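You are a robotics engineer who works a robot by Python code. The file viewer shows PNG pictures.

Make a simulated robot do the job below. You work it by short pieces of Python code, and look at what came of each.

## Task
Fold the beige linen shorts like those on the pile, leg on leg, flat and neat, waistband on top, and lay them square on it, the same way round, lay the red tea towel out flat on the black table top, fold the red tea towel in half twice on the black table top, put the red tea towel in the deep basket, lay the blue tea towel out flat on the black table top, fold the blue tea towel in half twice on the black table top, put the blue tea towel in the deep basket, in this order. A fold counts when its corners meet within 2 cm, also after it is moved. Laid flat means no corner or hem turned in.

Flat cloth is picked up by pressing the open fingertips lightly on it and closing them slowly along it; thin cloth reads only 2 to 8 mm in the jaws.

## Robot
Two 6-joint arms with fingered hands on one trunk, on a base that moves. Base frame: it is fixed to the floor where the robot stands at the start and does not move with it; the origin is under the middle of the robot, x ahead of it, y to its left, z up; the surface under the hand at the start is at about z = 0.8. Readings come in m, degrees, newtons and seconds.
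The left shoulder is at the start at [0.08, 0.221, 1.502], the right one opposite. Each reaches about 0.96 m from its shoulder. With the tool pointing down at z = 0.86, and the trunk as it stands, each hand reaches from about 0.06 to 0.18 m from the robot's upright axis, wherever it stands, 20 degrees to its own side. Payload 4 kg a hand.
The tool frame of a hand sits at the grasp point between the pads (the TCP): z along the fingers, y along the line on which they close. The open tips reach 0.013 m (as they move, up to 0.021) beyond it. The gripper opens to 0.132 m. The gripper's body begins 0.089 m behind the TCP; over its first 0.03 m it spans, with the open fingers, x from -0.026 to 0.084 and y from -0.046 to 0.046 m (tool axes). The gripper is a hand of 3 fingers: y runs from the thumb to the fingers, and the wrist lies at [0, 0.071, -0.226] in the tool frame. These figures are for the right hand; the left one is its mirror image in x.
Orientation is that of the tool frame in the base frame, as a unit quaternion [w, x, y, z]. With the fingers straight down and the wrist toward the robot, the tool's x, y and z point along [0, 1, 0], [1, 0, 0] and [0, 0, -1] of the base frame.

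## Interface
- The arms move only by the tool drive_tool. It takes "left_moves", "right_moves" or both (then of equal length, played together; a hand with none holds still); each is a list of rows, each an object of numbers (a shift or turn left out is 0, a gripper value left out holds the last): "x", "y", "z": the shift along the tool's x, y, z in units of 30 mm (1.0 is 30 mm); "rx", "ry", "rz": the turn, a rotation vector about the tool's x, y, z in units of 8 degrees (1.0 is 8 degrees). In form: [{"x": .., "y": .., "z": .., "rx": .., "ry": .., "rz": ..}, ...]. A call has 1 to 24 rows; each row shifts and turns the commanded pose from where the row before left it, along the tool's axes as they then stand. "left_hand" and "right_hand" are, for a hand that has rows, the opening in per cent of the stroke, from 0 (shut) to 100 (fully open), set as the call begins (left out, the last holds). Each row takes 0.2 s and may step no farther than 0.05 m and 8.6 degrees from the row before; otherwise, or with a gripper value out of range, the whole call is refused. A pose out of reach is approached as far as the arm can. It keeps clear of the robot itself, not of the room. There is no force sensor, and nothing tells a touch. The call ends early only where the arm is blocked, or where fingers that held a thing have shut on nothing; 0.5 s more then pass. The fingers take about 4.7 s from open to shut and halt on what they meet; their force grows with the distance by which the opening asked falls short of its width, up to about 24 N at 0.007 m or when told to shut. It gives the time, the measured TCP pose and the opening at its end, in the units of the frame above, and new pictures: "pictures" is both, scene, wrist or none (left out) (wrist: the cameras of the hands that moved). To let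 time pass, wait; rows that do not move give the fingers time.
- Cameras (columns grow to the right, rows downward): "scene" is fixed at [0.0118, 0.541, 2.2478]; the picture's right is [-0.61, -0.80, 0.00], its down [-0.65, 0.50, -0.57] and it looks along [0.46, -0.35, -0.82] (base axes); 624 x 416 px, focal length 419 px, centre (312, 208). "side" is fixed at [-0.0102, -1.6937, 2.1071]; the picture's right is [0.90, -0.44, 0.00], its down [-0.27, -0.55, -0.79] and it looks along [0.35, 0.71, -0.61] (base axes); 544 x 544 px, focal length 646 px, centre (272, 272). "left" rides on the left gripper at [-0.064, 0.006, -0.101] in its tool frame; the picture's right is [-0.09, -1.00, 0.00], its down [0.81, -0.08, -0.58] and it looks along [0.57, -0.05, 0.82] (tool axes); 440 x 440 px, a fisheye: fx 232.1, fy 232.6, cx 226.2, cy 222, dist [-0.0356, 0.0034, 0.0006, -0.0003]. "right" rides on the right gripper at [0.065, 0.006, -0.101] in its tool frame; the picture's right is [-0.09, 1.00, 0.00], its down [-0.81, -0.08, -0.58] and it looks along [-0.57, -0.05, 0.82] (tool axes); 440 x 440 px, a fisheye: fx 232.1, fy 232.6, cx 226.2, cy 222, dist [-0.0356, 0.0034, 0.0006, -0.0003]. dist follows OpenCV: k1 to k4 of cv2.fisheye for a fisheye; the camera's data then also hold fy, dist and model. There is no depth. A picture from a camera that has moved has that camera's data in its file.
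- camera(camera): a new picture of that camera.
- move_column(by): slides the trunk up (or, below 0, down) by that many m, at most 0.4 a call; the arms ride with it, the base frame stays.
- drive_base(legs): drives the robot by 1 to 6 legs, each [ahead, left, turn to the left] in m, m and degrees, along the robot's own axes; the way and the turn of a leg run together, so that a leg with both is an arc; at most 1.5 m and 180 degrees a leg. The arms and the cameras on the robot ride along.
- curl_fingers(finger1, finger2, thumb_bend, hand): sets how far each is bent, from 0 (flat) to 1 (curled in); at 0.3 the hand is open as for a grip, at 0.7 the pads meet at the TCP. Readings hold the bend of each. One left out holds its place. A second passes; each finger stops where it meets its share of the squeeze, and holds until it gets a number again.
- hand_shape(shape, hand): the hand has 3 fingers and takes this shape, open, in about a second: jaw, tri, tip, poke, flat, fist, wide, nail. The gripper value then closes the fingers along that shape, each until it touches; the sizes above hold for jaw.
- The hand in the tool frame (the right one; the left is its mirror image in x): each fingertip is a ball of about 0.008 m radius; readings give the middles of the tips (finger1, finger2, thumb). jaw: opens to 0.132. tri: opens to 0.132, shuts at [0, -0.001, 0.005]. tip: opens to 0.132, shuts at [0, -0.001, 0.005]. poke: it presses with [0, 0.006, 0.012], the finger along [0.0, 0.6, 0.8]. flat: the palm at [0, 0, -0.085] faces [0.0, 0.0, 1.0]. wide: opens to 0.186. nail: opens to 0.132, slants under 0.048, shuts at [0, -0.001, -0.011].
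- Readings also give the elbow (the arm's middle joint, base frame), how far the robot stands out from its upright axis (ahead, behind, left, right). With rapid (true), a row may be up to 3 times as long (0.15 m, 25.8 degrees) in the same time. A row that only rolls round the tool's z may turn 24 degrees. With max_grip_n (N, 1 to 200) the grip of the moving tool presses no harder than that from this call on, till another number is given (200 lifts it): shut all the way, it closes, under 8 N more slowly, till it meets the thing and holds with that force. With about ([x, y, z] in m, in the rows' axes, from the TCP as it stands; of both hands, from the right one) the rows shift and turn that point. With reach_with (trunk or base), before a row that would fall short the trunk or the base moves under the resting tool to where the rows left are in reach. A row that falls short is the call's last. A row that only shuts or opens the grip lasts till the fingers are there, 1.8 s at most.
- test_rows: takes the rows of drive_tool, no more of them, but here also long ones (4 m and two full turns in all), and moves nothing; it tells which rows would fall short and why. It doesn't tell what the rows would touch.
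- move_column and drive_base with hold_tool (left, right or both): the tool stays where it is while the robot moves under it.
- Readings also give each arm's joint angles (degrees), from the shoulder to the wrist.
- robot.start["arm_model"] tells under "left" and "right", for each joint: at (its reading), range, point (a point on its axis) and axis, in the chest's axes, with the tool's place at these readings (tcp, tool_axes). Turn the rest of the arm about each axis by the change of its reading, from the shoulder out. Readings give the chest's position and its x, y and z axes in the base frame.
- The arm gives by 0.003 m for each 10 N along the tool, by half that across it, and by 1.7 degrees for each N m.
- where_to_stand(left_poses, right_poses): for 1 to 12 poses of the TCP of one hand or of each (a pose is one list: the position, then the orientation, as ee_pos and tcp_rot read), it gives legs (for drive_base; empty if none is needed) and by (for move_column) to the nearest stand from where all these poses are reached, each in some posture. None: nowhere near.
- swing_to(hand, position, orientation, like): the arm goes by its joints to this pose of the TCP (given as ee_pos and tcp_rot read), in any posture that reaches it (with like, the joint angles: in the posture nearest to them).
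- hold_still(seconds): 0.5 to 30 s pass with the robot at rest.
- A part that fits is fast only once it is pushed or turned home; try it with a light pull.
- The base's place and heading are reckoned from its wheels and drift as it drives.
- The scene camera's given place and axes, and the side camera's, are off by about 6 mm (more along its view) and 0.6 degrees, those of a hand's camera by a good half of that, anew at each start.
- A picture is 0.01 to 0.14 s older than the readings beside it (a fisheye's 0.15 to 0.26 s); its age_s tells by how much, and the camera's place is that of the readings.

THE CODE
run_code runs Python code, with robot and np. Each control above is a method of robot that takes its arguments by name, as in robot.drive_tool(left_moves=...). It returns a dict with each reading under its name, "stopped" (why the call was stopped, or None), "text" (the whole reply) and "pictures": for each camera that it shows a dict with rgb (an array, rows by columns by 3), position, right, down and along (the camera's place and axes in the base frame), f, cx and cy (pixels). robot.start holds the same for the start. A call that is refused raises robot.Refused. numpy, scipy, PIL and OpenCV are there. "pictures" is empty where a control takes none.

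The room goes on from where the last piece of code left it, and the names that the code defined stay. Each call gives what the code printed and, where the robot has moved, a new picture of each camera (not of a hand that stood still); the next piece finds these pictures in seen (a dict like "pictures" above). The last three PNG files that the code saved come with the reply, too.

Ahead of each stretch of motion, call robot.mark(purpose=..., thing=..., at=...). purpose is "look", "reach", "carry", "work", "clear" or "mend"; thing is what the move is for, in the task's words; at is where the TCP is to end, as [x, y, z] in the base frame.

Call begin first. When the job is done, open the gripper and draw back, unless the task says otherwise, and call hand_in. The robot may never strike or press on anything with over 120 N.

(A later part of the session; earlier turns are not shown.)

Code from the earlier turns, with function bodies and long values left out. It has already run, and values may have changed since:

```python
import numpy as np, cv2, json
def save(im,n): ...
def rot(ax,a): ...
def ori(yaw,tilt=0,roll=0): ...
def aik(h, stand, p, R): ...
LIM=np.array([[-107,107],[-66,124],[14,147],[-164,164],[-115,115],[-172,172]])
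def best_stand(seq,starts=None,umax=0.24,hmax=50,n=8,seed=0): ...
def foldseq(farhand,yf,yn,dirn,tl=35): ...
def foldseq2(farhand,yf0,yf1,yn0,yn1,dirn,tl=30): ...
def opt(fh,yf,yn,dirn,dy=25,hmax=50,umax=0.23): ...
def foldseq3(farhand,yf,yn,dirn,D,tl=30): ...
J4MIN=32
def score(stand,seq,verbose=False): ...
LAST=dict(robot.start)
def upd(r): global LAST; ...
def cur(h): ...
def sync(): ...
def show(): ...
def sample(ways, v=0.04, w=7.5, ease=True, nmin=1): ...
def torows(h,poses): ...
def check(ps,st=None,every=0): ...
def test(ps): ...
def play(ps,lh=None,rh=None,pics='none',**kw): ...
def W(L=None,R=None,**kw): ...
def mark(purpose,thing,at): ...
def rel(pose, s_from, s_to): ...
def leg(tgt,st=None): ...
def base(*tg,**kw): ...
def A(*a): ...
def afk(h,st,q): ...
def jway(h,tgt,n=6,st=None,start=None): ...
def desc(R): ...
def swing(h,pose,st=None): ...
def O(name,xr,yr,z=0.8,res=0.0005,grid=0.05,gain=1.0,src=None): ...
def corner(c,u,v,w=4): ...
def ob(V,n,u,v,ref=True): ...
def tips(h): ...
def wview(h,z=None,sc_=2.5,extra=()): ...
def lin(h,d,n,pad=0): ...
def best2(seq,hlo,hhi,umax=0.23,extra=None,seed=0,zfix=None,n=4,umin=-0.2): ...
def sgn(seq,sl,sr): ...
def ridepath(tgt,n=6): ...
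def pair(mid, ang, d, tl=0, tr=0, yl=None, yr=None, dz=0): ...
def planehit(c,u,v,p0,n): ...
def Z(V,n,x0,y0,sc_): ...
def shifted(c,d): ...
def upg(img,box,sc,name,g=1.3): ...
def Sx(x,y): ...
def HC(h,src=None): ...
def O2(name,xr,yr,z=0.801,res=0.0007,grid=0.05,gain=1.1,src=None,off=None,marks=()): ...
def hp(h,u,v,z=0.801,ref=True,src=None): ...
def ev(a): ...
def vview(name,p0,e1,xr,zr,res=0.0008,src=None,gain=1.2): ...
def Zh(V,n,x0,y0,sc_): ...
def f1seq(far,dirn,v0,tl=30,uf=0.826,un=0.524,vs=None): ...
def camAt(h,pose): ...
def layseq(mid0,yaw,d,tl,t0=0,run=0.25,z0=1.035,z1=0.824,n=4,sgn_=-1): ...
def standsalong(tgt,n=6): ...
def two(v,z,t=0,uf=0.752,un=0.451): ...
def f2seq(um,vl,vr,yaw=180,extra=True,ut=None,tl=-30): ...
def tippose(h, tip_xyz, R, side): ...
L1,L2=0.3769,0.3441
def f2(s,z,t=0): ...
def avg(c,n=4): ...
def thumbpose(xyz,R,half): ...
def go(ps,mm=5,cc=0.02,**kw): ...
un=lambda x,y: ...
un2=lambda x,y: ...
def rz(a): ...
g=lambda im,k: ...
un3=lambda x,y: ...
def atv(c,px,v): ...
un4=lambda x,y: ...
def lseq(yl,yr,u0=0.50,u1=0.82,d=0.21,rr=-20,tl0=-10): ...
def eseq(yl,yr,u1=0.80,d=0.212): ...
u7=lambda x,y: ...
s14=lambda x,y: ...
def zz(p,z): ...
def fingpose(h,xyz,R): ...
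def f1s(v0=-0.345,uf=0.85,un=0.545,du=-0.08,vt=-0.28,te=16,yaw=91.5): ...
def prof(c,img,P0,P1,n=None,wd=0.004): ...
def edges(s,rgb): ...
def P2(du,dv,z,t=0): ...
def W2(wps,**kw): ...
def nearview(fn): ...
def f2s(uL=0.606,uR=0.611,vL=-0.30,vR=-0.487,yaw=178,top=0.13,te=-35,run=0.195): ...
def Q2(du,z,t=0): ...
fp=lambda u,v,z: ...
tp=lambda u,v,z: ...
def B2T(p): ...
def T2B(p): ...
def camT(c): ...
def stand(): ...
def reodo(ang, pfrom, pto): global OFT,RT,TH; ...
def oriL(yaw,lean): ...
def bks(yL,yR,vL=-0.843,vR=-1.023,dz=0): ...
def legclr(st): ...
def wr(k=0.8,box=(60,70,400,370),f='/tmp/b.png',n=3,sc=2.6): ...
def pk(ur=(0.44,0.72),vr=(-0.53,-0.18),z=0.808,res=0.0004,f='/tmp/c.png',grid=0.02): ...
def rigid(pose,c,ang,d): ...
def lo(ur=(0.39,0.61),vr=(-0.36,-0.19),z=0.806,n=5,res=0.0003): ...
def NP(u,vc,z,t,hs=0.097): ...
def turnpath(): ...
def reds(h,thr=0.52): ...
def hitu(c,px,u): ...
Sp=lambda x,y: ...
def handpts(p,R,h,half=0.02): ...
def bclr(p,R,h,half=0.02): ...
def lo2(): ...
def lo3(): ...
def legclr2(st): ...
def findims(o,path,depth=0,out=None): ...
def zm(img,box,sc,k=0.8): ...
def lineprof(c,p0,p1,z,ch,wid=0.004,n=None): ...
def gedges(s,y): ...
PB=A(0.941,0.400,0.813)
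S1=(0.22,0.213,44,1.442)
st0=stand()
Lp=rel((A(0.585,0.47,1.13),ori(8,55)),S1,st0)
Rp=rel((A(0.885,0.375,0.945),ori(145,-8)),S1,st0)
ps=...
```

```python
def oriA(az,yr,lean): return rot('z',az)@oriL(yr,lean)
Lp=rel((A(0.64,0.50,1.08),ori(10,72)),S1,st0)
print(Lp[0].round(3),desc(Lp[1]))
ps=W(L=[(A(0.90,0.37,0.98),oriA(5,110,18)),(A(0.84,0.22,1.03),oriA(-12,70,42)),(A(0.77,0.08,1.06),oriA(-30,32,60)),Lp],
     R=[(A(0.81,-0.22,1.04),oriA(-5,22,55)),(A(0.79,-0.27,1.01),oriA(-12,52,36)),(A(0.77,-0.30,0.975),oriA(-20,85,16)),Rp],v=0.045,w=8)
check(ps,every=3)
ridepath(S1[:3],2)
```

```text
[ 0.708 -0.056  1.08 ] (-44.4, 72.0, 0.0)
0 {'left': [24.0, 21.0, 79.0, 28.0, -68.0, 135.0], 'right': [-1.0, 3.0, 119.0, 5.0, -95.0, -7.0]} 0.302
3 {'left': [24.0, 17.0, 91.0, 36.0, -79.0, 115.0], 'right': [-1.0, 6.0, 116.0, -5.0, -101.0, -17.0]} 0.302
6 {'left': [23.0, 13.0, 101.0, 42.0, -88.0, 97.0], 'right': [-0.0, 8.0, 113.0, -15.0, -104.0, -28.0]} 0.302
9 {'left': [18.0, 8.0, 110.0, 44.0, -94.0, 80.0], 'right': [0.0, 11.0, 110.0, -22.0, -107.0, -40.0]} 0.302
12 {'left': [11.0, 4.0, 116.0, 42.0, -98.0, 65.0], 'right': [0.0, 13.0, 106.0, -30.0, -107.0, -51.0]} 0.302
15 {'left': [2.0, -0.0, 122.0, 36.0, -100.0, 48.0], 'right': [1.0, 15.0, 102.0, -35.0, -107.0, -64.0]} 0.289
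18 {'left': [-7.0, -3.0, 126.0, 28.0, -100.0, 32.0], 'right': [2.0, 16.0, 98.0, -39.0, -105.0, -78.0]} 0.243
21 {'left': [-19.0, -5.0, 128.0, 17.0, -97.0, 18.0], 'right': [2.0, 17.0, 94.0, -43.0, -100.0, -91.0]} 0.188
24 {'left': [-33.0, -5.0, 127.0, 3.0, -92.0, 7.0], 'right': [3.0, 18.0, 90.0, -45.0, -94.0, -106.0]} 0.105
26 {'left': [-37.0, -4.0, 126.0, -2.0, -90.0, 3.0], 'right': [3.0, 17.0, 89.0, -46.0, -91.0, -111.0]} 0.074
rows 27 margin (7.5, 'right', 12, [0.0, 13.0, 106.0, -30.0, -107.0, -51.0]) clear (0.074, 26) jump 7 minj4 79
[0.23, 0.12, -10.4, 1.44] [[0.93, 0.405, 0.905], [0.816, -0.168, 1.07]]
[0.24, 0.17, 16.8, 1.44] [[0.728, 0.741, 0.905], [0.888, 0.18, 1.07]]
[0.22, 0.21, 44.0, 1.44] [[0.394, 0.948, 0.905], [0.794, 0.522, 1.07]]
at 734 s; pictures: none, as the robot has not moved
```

```python
mark('reach',"blue tea towel's free corner",PB)
go(ps,rh=19)
base(S1[:3]); show()
for c in ('scene','side','right'): avg(c,4)
save(np.hstack([O2('scene',(0.7,1.06),(0.1,0.52),z=0.81,res=0.0006),O2('right',(0.7,1.06),(0.1,0.52),z=0.803,res=0.0006)]),'/tmp/a.png')
```

```text
rows 27 margin (7.5, 'right', 12, [0.0, 13.0, 106.0, -30.0, -107.0, -51.0]) clear (0.074, 26) jump 7 minj4 79
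legs [[0.0179, 0.0971, 54.4]] -> [0.219, 0.214, 42.1, 1.442]
t 743.8 stand [0.219, 0.214, 42.1, 1.442]
left [0.6474, 0.4849, 1.0798] (8.2, 71.9, 0.0) cmd-meas [0.0, 0.0, 0.0] w 0.0256 bend [0.62, 0.62, 0.63] q [-37.2, -3.4, 0.0, 126.0, -1.6, -90.5, 2.5]
right [0.8888, 0.3529, 0.9439] (143.0, -8.0, -0.3) cmd-meas [0.0, 0.0, 0.0] w 0.025 bend [0.63, 0.62, 0.62] q [2.8, 17.6, 0.0, 89.3, -46.3, -91.4, -111.1]
at 744 s; pictures: scene, right, left, side, a.png
```

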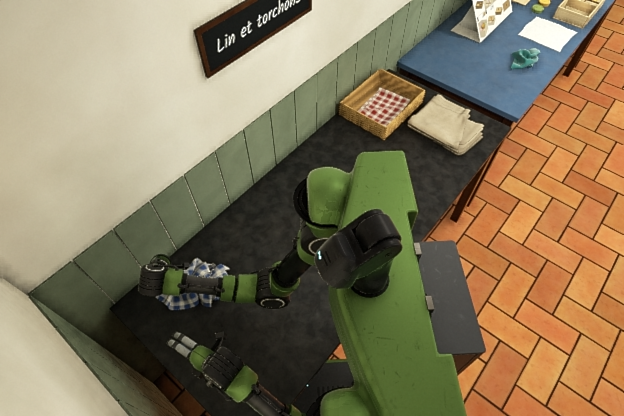

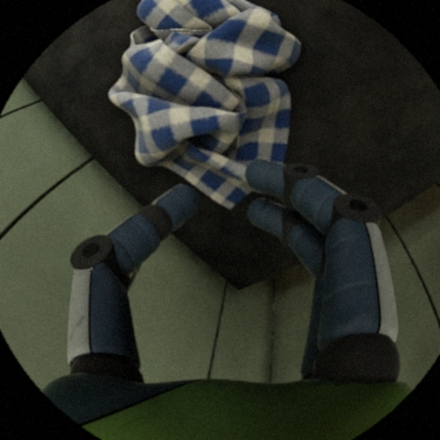

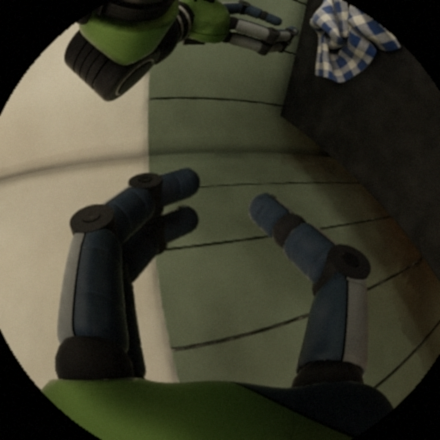

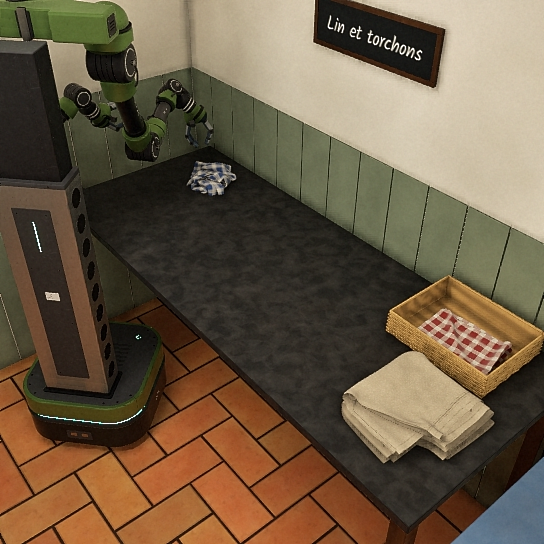

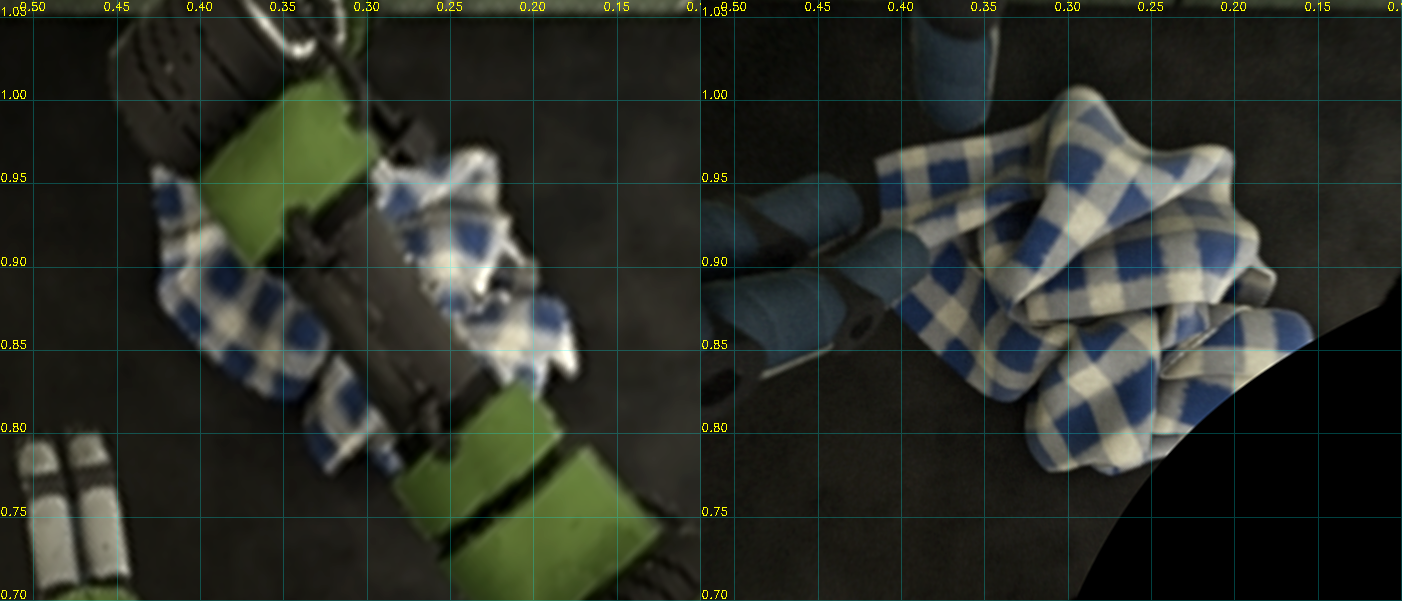

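```python
s_=stand(); reodo(1.1,s_[:2],s_[:2]); print(stand())
ps=W(R=[(A(0.925,0.388,0.895),ori(145,-4)),(A(0.940,0.401,0.848),ori(145,-1))],v=0.03)
go(ps); show()
avg('right',5)
pts=[tips('right')[i] for i in range(3)] if not isinstance(tips('right'),dict) else tips('right')
print(np.round(pts,3))
save(O2('right',(0.86,1.0),(0.31,0.46),z=0.803,res=0.0002,grid=0.02,gain=1.5,marks=pts),'/tmp/a.png')
```

```text
(0.2185392010886612, 0.21398208699132112, 43.199999999999996, 1.4422)
rows 6 margin (25.7, 'right', 0, [4.0, 19.0, 86.0, -45.0, -89.0, -110.0]) clear (0.075, 0) jump 8 minj4 55
t 745.5 stand [0.219, 0.214, 43.2, 1.442]
left [0.6417, 0.4936, 1.0798] (9.2, 71.8, -0.0) cmd-meas [0.3, -0.5, 0.0] w 0.0256 bend [0.62, 0.62, 0.63] q [-37.3, -3.4, 0.0, 126.0, -1.6, -90.6, 2.6]
right [0.9396, 0.4016, 0.848] (145.0, -1.2, 0.2) cmd-meas [0.4, -0.6, 0.0] w 0.025 bend [0.63, 0.62, 0.62] q [6.2, 30.1, 0.0, 55.8, -40.5, -75.2, -100.8]
[[0.917 0.404 0.843]
 [0.929 0.423 0.843]
 [0.957 0.39  0.844]]
at 746 s; pictures: scene, right, side, a.png
```

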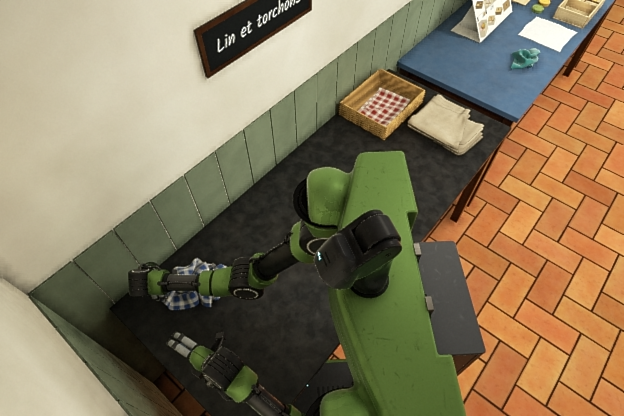

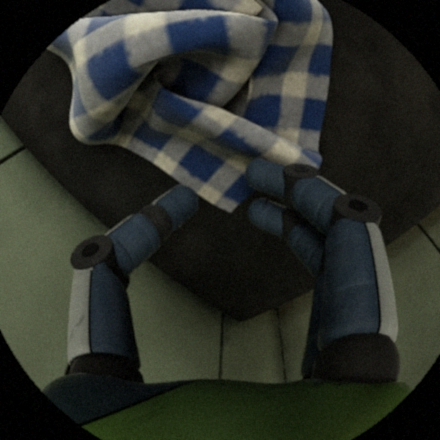

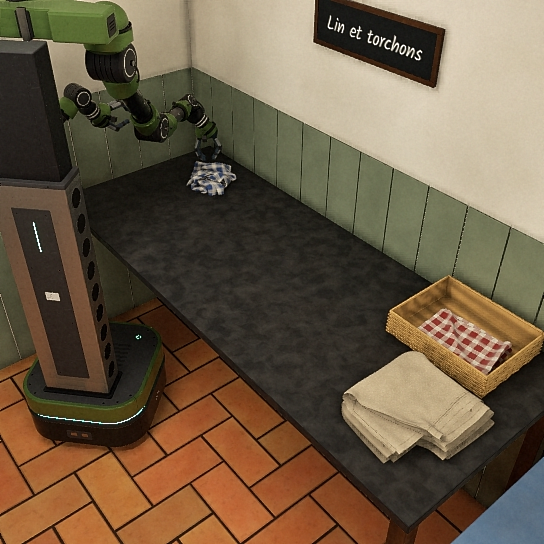

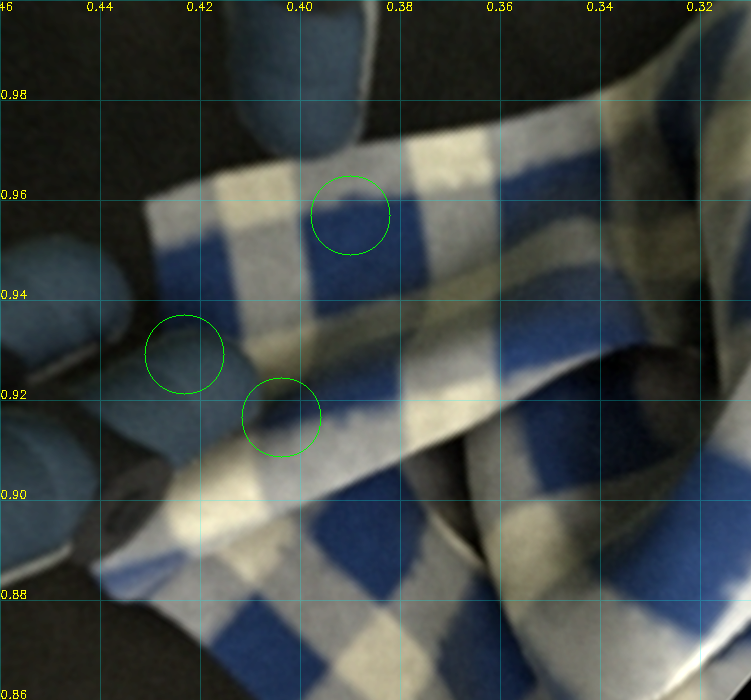

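```python
PB=A(0.9435,0.3995,0.813)
go(W(R=[(PB,ori(145,0))],v=0.014)); show()
mark('work',"pinch the blue tea towel's corner",PB)
go({'right':lin('right',(0,0,0),1,6)},rh=0,max_grip_n=12); show()
mark('carry',"blue tea towel, lifted by its corner",A(0.93,0.39,0.89))
go(W(R=[(A(0.935,0.392,0.88),ori(143,-3))],v=0.02)); show()
```

```text
rows 5 margin (30.4, 'right', 4, [7.0, 33.0, 44.0, -41.0, -68.0, -96.0]) clear (0.088, 0) jump 3 minj4 44
t 747.0 stand [0.219, 0.214, 43.2, 1.442]
left [0.6411, 0.4935, 1.0801] (9.3, 71.9, -0.0) cmd-meas [1.0, -0.4, -0.3] w 0.0256 bend [0.62, 0.62, 0.63] q [-37.3, -3.4, 0.0, 126.0, -1.6, -90.5, 2.6]
right [0.9435, 0.4002, 0.8153] (145.0, -0.3, 0.0) cmd-meas [-0.0, -0.7, -2.3] w 0.0251 bend [0.63, 0.62, 0.62] q [7.0, 32.8, 0.0, 45.7, -41.0, -69.1, -96.5]
rows 7 margin (30.3, 'right', 0, [7.0, 33.0, 44.0, -41.0, -68.0, -96.0]) clear (0.092, 6) jump 0 minj4 44
t 750.2 stand [0.219, 0.214, 43.2, 1.442]
left [0.6414, 0.4937, 1.0799] (9.2, 71.8, -0.0) cmd-meas [0.7, -0.7, -0.1] w 0.0256 bend [0.62, 0.62, 0.63] q [-37.2, -3.4, 0.0, 126.0, -1.6, -90.5, 2.5]
right [0.9441, 0.4005, 0.8154] (145.0, -0.3, -0.1) cmd-meas [-0.6, -1.0, -2.4] w 0.0 bend [0.72, 0.72, 0.7] q [7.0, 32.8, 0.0, 45.7, -41.0, -69.1, -96.5]
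rows 5 margin (33.9, 'right', 0, [7.0, 32.0, 48.0, -40.0, -70.0, -98.0]) clear (0.086, 3) jump 6 minj4 48
t 751.7 stand [0.219, 0.214, 43.2, 1.442]
left [0.6417, 0.4936, 1.0798] (9.2, 71.8, -0.0) cmd-meas [0.3, -0.5, 0.0] w 0.0256 bend [0.62, 0.62, 0.63] q [-37.2, -3.4, 0.0, 126.0, -1.6, -90.6, 2.5]
right [0.9343, 0.3922, 0.8802] (143.0, -3.1, 0.2) cmd-meas [0.7, -0.2, -0.2] w 0.0 bend [0.72, 0.72, 0.7] q [5.9, 27.5, 0.0, 64.9, -41.8, -81.3, -103.0]
at 752 s; pictures: scene, right, side
```

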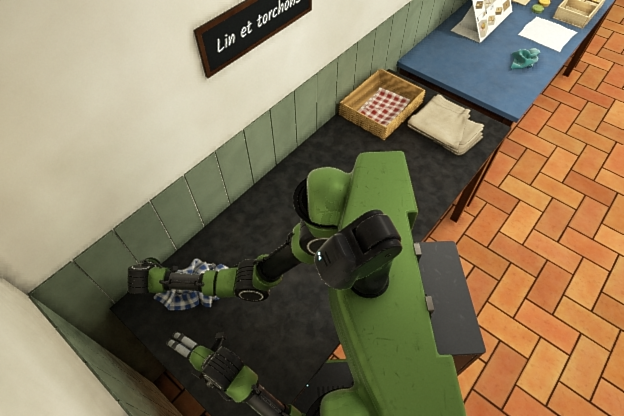

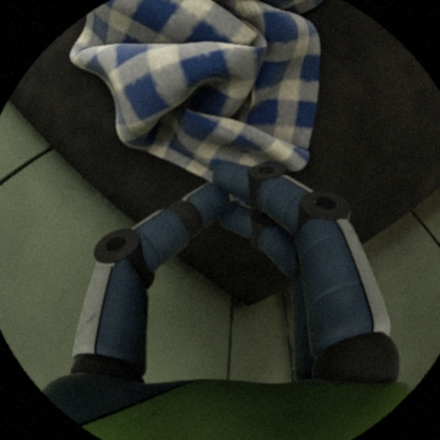

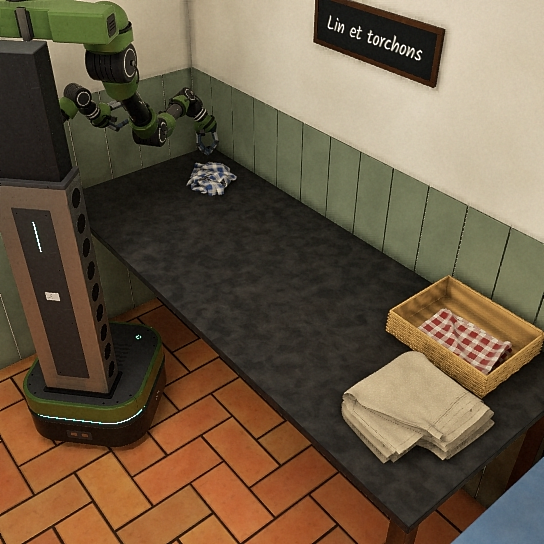

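```python
avg('right',6); avg('left',4)
save(O2('right',(0.86,1.0),(0.31,0.46),z=0.803,res=0.0002,grid=0.02,gain=1.5),'/tmp/a.png')
save(zm(seen['right']['rgb'],(60,20,360,260),3.5,0.7),'/tmp/b.png')
save(zm(seen['left']['rgb'],(250,0,420,110),6,0.7),'/tmp/c.png')
```

```text
at 755 s; pictures: a.png, b.png, c.png
```

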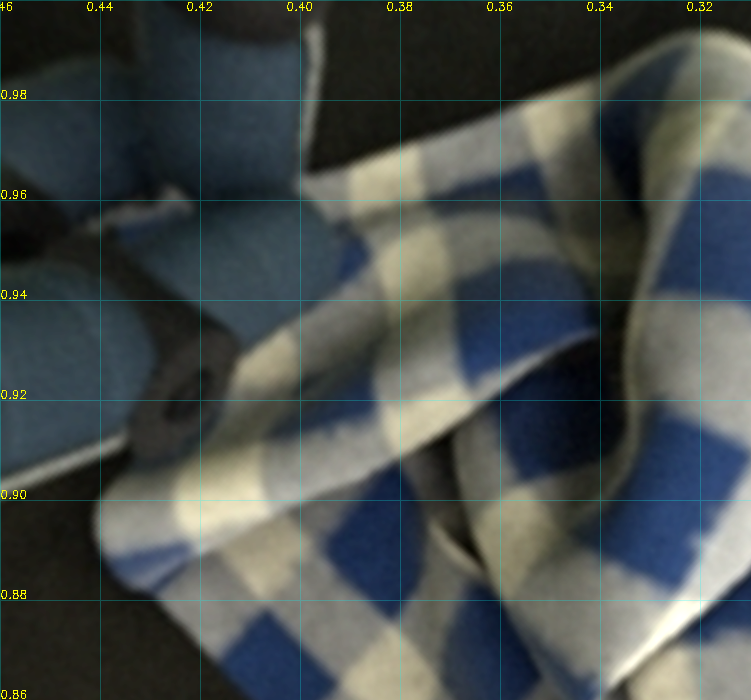

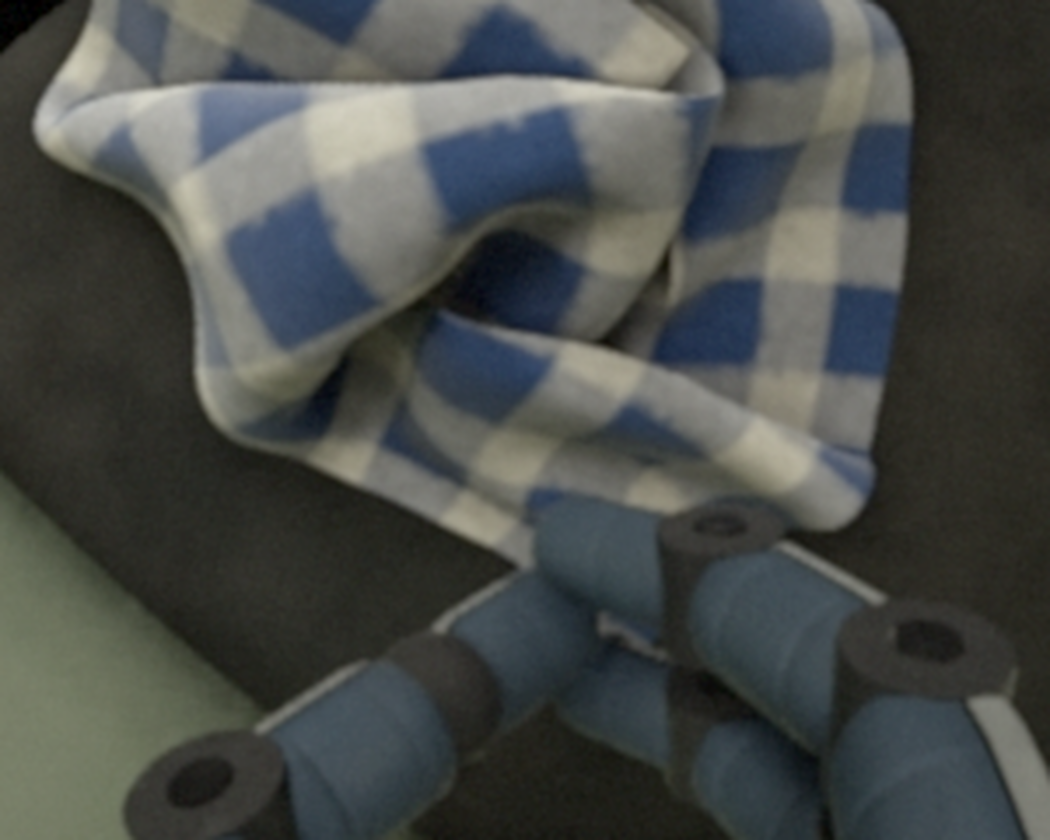

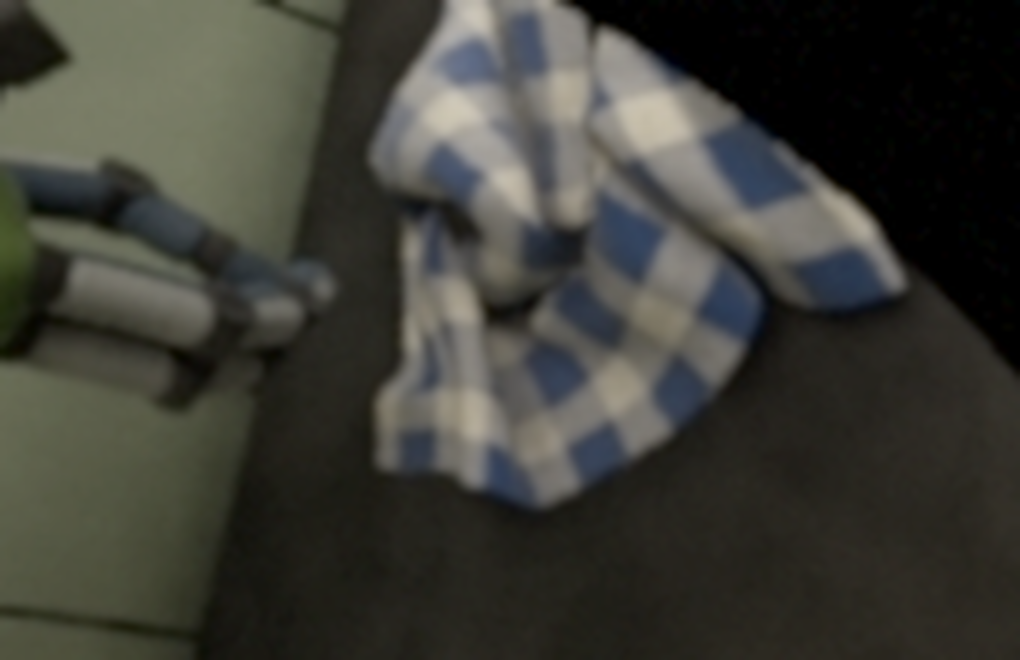

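```python
mark('mend',"blue tea towel's corner, second pinch",A(0.933,0.415,0.813))
ps=W(R=[(A(0.932,0.405,0.872),ori(165,-2)),(A(0.932,0.414,0.852),ori(185,0))],v=0.02,w=6)
go(ps,rh=21); show()
avg('right',5); avg('left',4)
pts=tips('right'); print(np.round(pts,3))
save(O2('right',(0.86,1.0),(0.33,0.48),z=0.803,res=0.0002,grid=0.02,gain=1.5,marks=pts),'/tmp/a.png')
save(zm(seen['right']['rgb'],(60,20,360,260),3.5,0.7),'/tmp/b.png')
```

```text
rows 9 margin (28.4, 'right', 8, [9.0, 23.0, 67.0, -22.0, -56.0, -144.0]) clear (0.086, 1) jump 6 minj4 65
t 757.1 stand [0.219, 0.214, 43.2, 1.442]
left [0.6417, 0.4936, 1.0798] (9.3, 71.9, -0.0) cmd-meas [0.3, -0.5, 0.0] w 0.0256 bend [0.62, 0.62, 0.63] q [-37.2, -3.4, 0.0, 126.0, -1.6, -90.6, 2.5]
right [0.9316, 0.4145, 0.8522] (-175.0, 0.2, -0.0) cmd-meas [0.4, -0.5, -0.2] w 0.0285 bend [0.62, 0.62, 0.61] q [8.3, 23.0, 0.0, 68.0, -22.6, -57.0, -143.2]
[[0.91  0.4   0.847]
 [0.908 0.425 0.847]
 [0.955 0.417 0.848]]
at 757 s; pictures: scene, right, side, a.png, b.png
```

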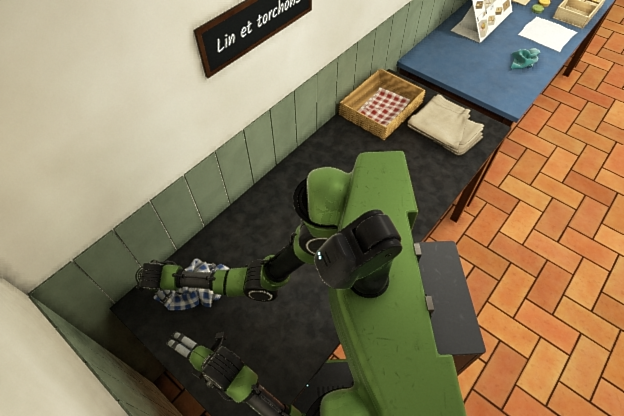

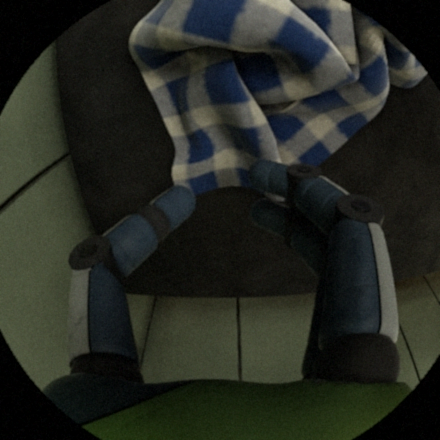

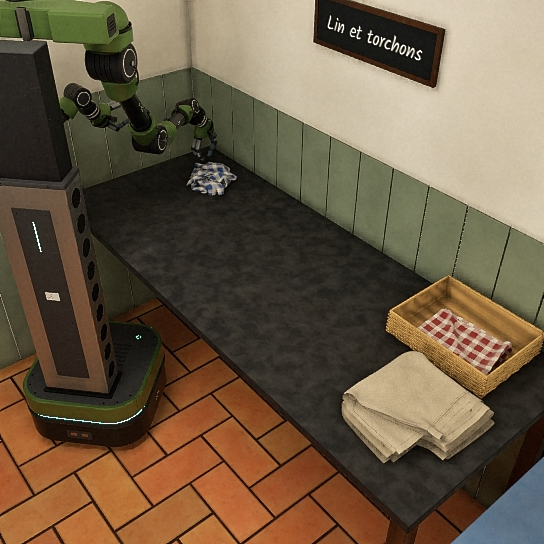

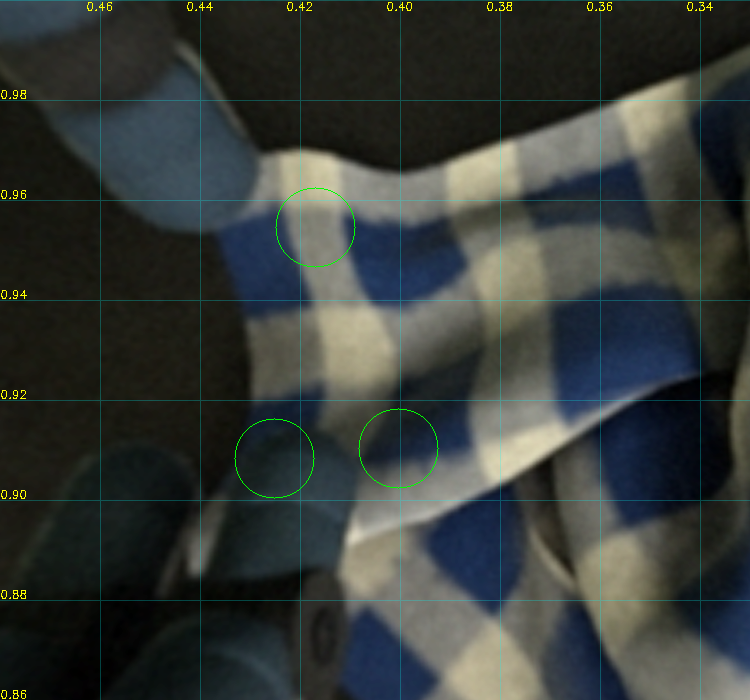

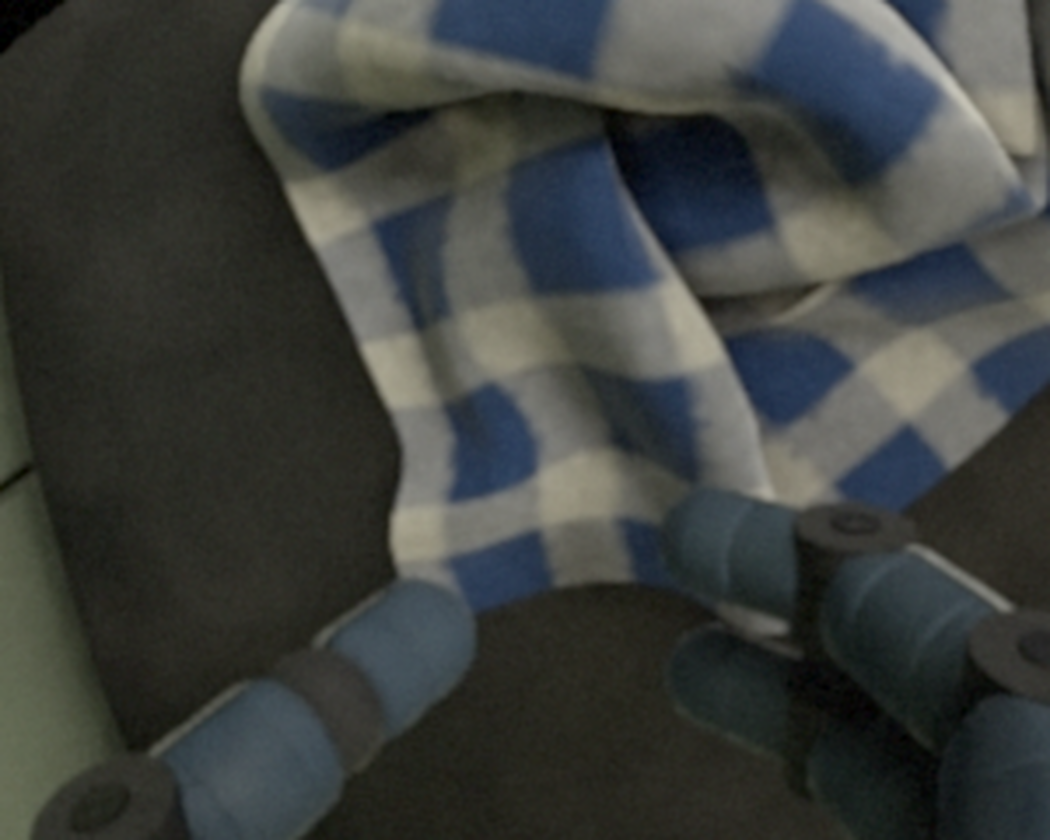

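```python
PB=A(0.9335,0.4065,0.8128)
go(W(R=[(PB,ori(185,0))],v=0.014)); show()
go({'right':lin('right',(0,0,0),1,6)},rh=0,max_grip_n=12); show()
```

```text
rows 5 margin (28.7, 'right', 0, [9.0, 23.0, 66.0, -22.0, -56.0, -143.0]) clear (0.101, 0) jump 2 minj4 60
t 758.7 stand [0.219, 0.214, 43.2, 1.442]
left [0.6411, 0.4936, 1.0799] (9.2, 72.0, -0.0) cmd-meas [1.0, -0.5, -0.1] w 0.0256 bend [0.62, 0.62, 0.63] q [-37.2, -3.4, 0.0, 125.9, -1.6, -90.5, 2.5]
right [0.9334, 0.4071, 0.8152] (-175.1, -0.0, -0.2) cmd-meas [0.1, -0.6, -2.4] w 0.029 bend [0.62, 0.62, 0.61] q [9.1, 23.7, 0.0, 60.5, -24.0, -50.5, -140.8]
rows 7 margin (31.0, 'right', 6, [9.0, 23.0, 60.0, -24.0, -50.0, -141.0]) clear (0.106, 6) jump 0 minj4 60
t 762.5 stand [0.219, 0.214, 43.2, 1.442]
left [0.6413, 0.4937, 1.0799] (9.2, 71.8, -0.0) cmd-meas [0.8, -0.7, -0.1] w 0.0256 bend [0.62, 0.62, 0.63] q [-37.2, -3.4, 0.0, 125.9, -1.6, -90.5, 2.5]
right [0.9339, 0.4077, 0.8156] (-175.1, -0.1, -0.1) cmd-meas [-0.4, -1.2, -2.8] w 0.0 bend [0.71, 0.72, 0.7] q [9.1, 23.7, 0.0, 60.6, -24.1, -50.5, -140.7]
at 763 s; pictures: scene, right, side
```

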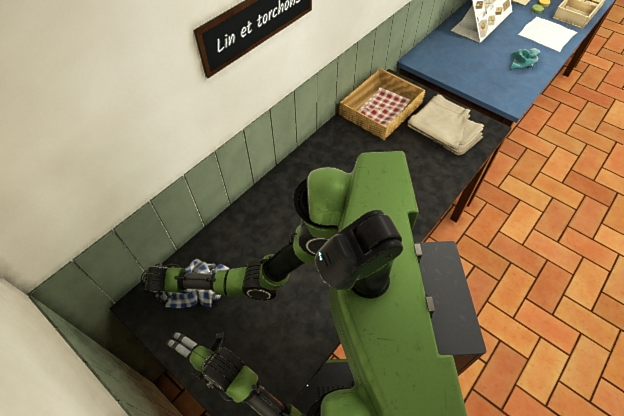

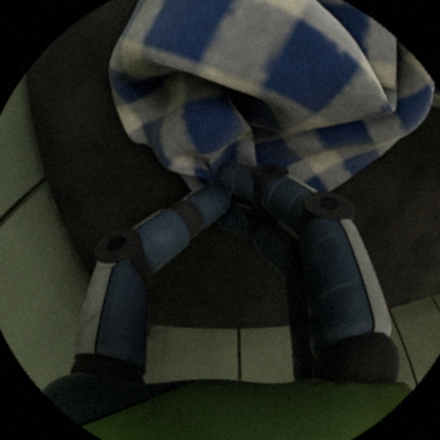

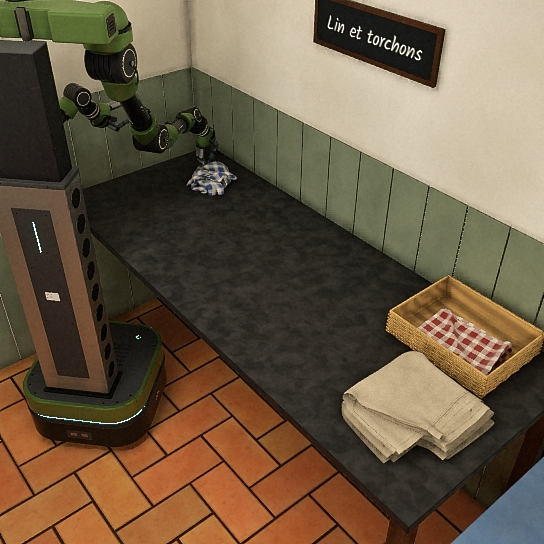

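```python
avg('right',12); avg('left',6)
save(zm(seen['right']['rgb'],(130,100,340,280),5,0.5),'/tmp/b.png')
save(zm(seen['left']['rgb'],(270,0,420,110),7,0.6),'/tmp/c.png')
print(LAST['text'][:1500])
```

```text
time_s: 762.5
left_ee_pos: [0.661, 0.5899, 1.0799]
left_tcp_rot: [0.356, 0.491, 0.644, 0.466]
left_grip_width: 0.0256
left_shape: jaw
left_bend: [0.62, 0.62, 0.63]
left_fingertips: [[-0.0121, 0.021, 0.0047], [0.0125, 0.0209, 0.0049], [-0.0005, -0.0222, 0.0041]]
left_joint angles: [-37.2, -3.4, 0.0, 125.9, -1.6, -90.5, 2.5]
left_elbow: [0.172, 0.472, 1.066]
right_ee_pos: [0.9611, 0.5354, 0.8156]
right_tcp_rot: [-0.001, 0.772, -0.636, 0.0]
right_grip_width: 0.0
right_shape: jaw
right_bend: [0.71, 0.72, 0.7]
right_fingertips: [[0.0115, 0.0064, 0.0048], [-0.012, 0.003, 0.0058], [-0.0005, -0.0048, 0.004]]
right_joint angles: [9.1, 23.7, 0.0, 60.6, -24.1, -50.5, -140.7]
right_elbow: [0.634, 0.302, 1.114]
right joints allow a turn about the tool's z of: [70.0, -20.0]
trunk travel left (down, up): [-0.695, 0.145]
robot x, y, heading: [0.2704, 0.2669, 49.3]
stands out: [0.7, 0.29, 0.32, 0.42]
chest position: [0.2748, 0.2657, 1.4422]
chest axes: [[0.6486, 0.7611, -0.0017], [-0.7611, 0.6486, 0.0002], [0.0012, 0.0011, 1.0]]
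at 763 s; pictures: b.png, c.png
```

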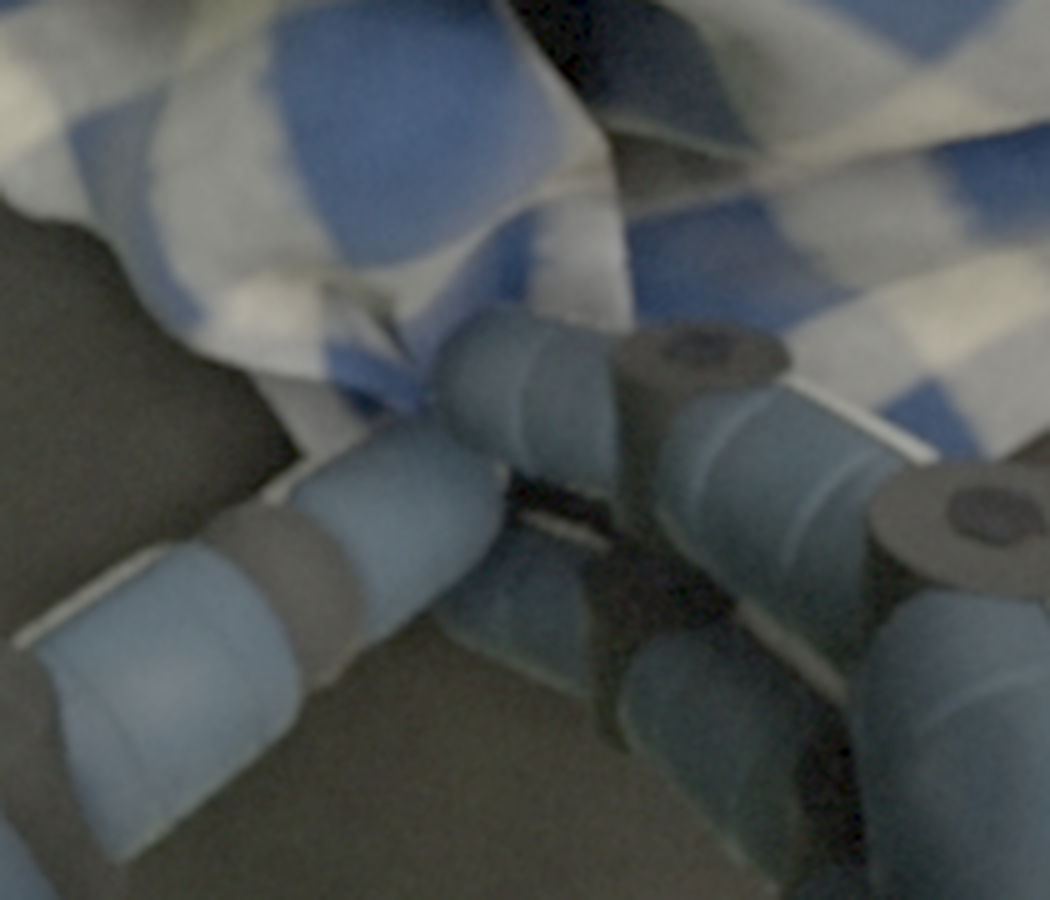

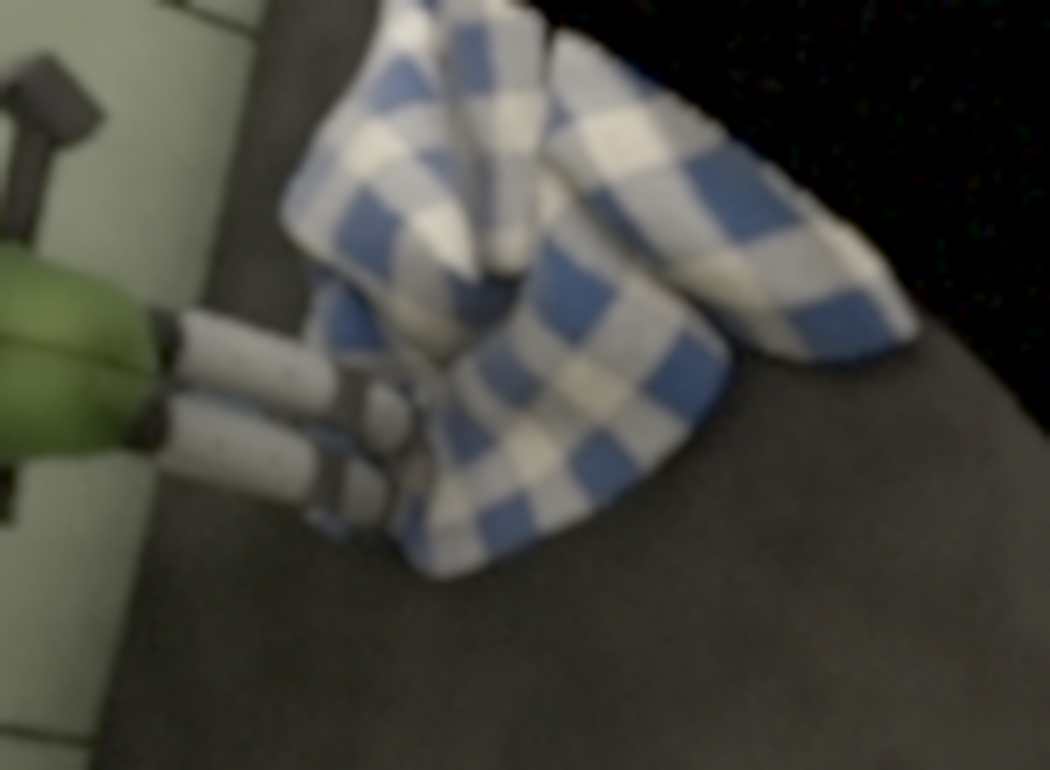

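```python
go(W(R=[(A(0.932,0.405,0.85),ori(185,0))],v=0.012)); show()
avg('right',8); avg('left',6)
save(zm(seen['right']['rgb'],(110,80,360,280),4,0.55),'/tmp/b.png')
save(zm(seen['left']['rgb'],(270,0,420,110),7,0.6),'/tmp/c.png')
```

```text
rows 5 margin (27.4, 'right', 4, [9.0, 22.0, 68.0, -22.0, -56.0, -145.0]) clear (0.105, 0) jump 3 minj4 61
t 764.1 stand [0.219, 0.214, 43.2, 1.442]
left [0.6417, 0.4936, 1.0798] (9.2, 71.8, -0.0) cmd-meas [0.3, -0.5, 0.0] w 0.0256 bend [0.62, 0.62, 0.63] q [-37.2, -3.4, 0.0, 126.0, -1.6, -90.6, 2.5]
right [0.9318, 0.4052, 0.8503] (-175.0, -0.0, -0.2) cmd-meas [0.2, -0.2, -0.3] w 0.0 bend [0.71, 0.72, 0.7] q [9.2, 22.0, 0.0, 69.1, -22.0, -56.8, -144.2]
at 765 s; pictures: scene, right, side, b.png, c.png
```

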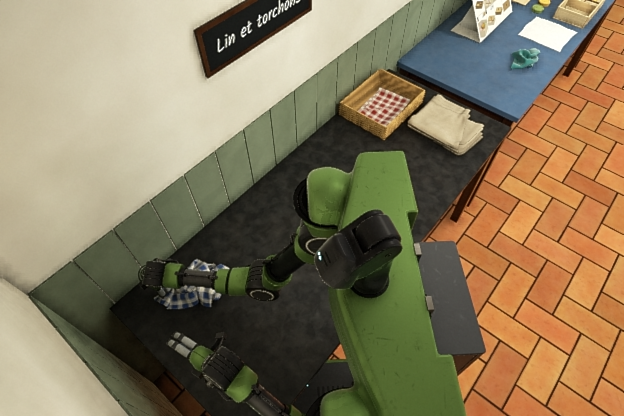

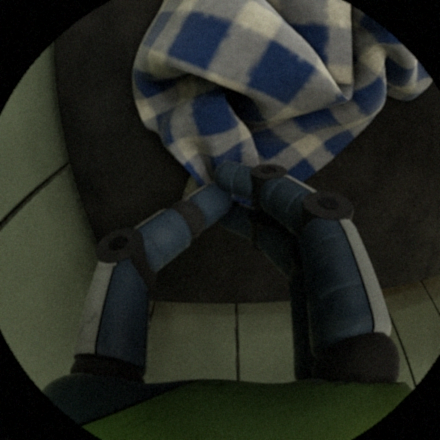

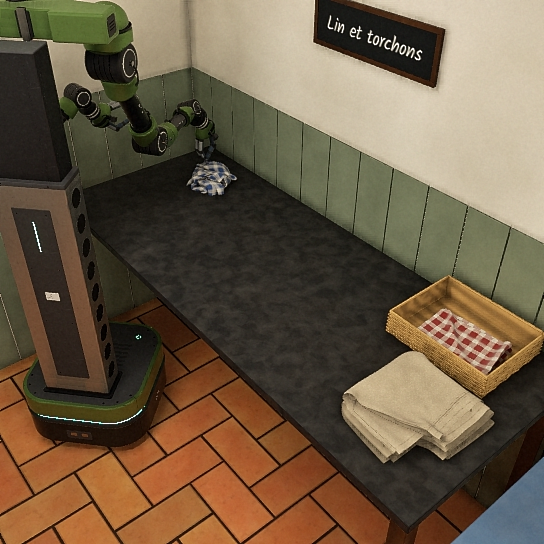

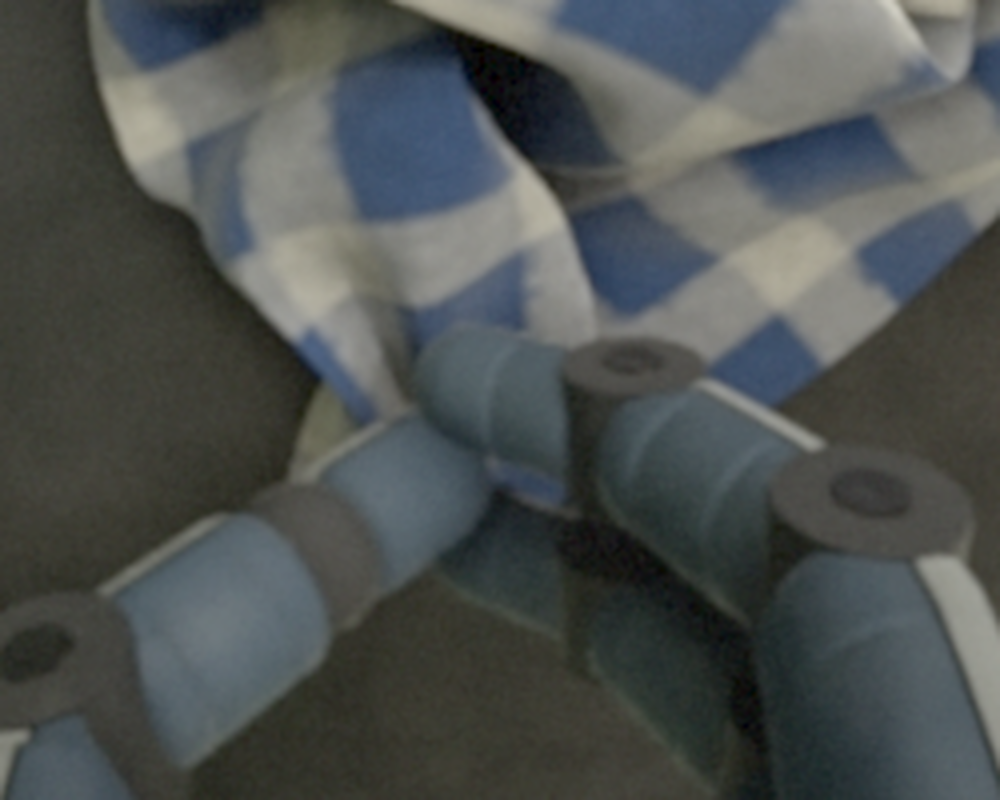

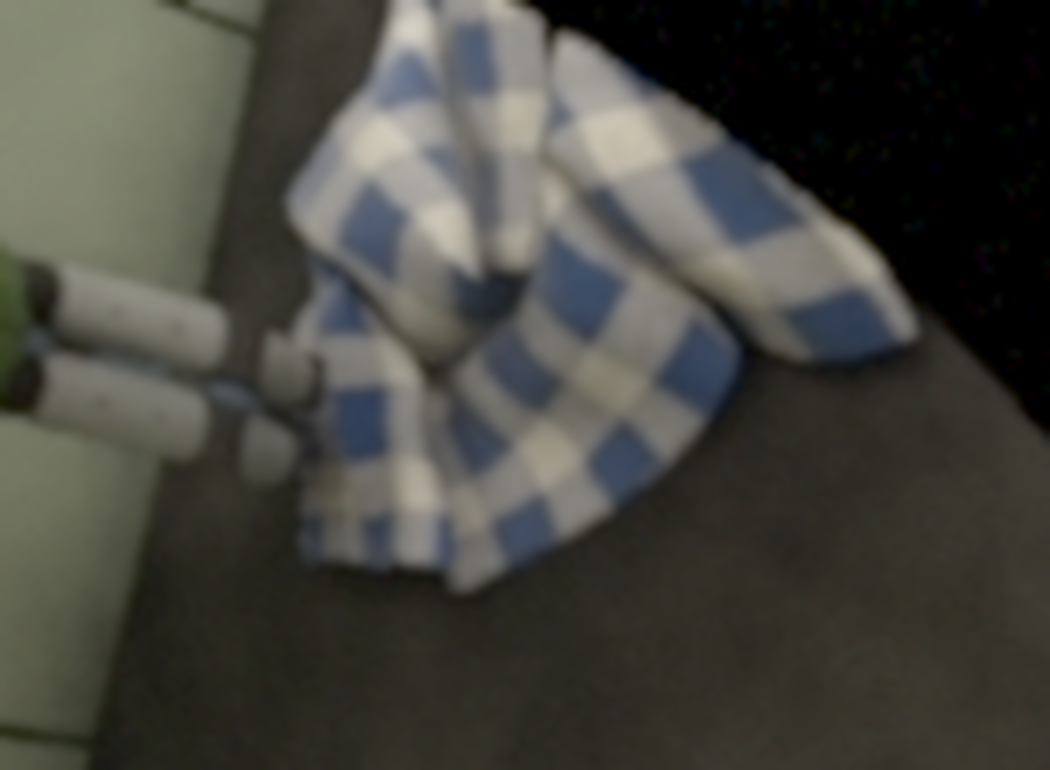

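```python
go({'right':lin('right',(-0.004,0,0.002),3,3)},rh=30); show()
avg('right',10); avg('left',6); avg('scene',6); avg('side',6)
pts=tips('right'); print(np.round(pts,3))
save(O2('right',(0.86,1.0),(0.33,0.48),z=0.803,res=0.0002,grid=0.02,gain=1.8,marks=pts),'/tmp/a.png')
save(zm(seen['right']['rgb'],(110,60,360,260),4,0.55),'/tmp/b.png')
save(zm(seen['left']['rgb'],(290,20,380,100),11,0.6),'/tmp/c.png')
```

```text
rows 6 margin (27.4, 'right', 0, [9.0, 22.0, 69.0, -22.0, -57.0, -145.0]) clear (0.104, 2) jump 0 minj4 69
t 766.0 stand [0.219, 0.214, 43.2, 1.442]
left [0.6417, 0.4936, 1.0798] (9.2, 71.8, -0.0) cmd-meas [0.3, -0.5, 0.0] w 0.0256 bend [0.62, 0.62, 0.63] q [-37.2, -3.4, 0.0, 126.0, -1.6, -90.6, 2.5]
right [0.9276, 0.4049, 0.852] (-175.1, 0.1, -0.1) cmd-meas [0.4, 0.1, 0.0] w 0.0392 bend [0.58, 0.58, 0.58] q [9.0, 21.4, 0.0, 70.3, -22.0, -57.5, -144.2]
[[0.901 0.391 0.847]
 [0.898 0.415 0.847]
 [0.956 0.408 0.849]]
at 766 s; pictures: scene, right, side, a.png, b.png, c.png
```

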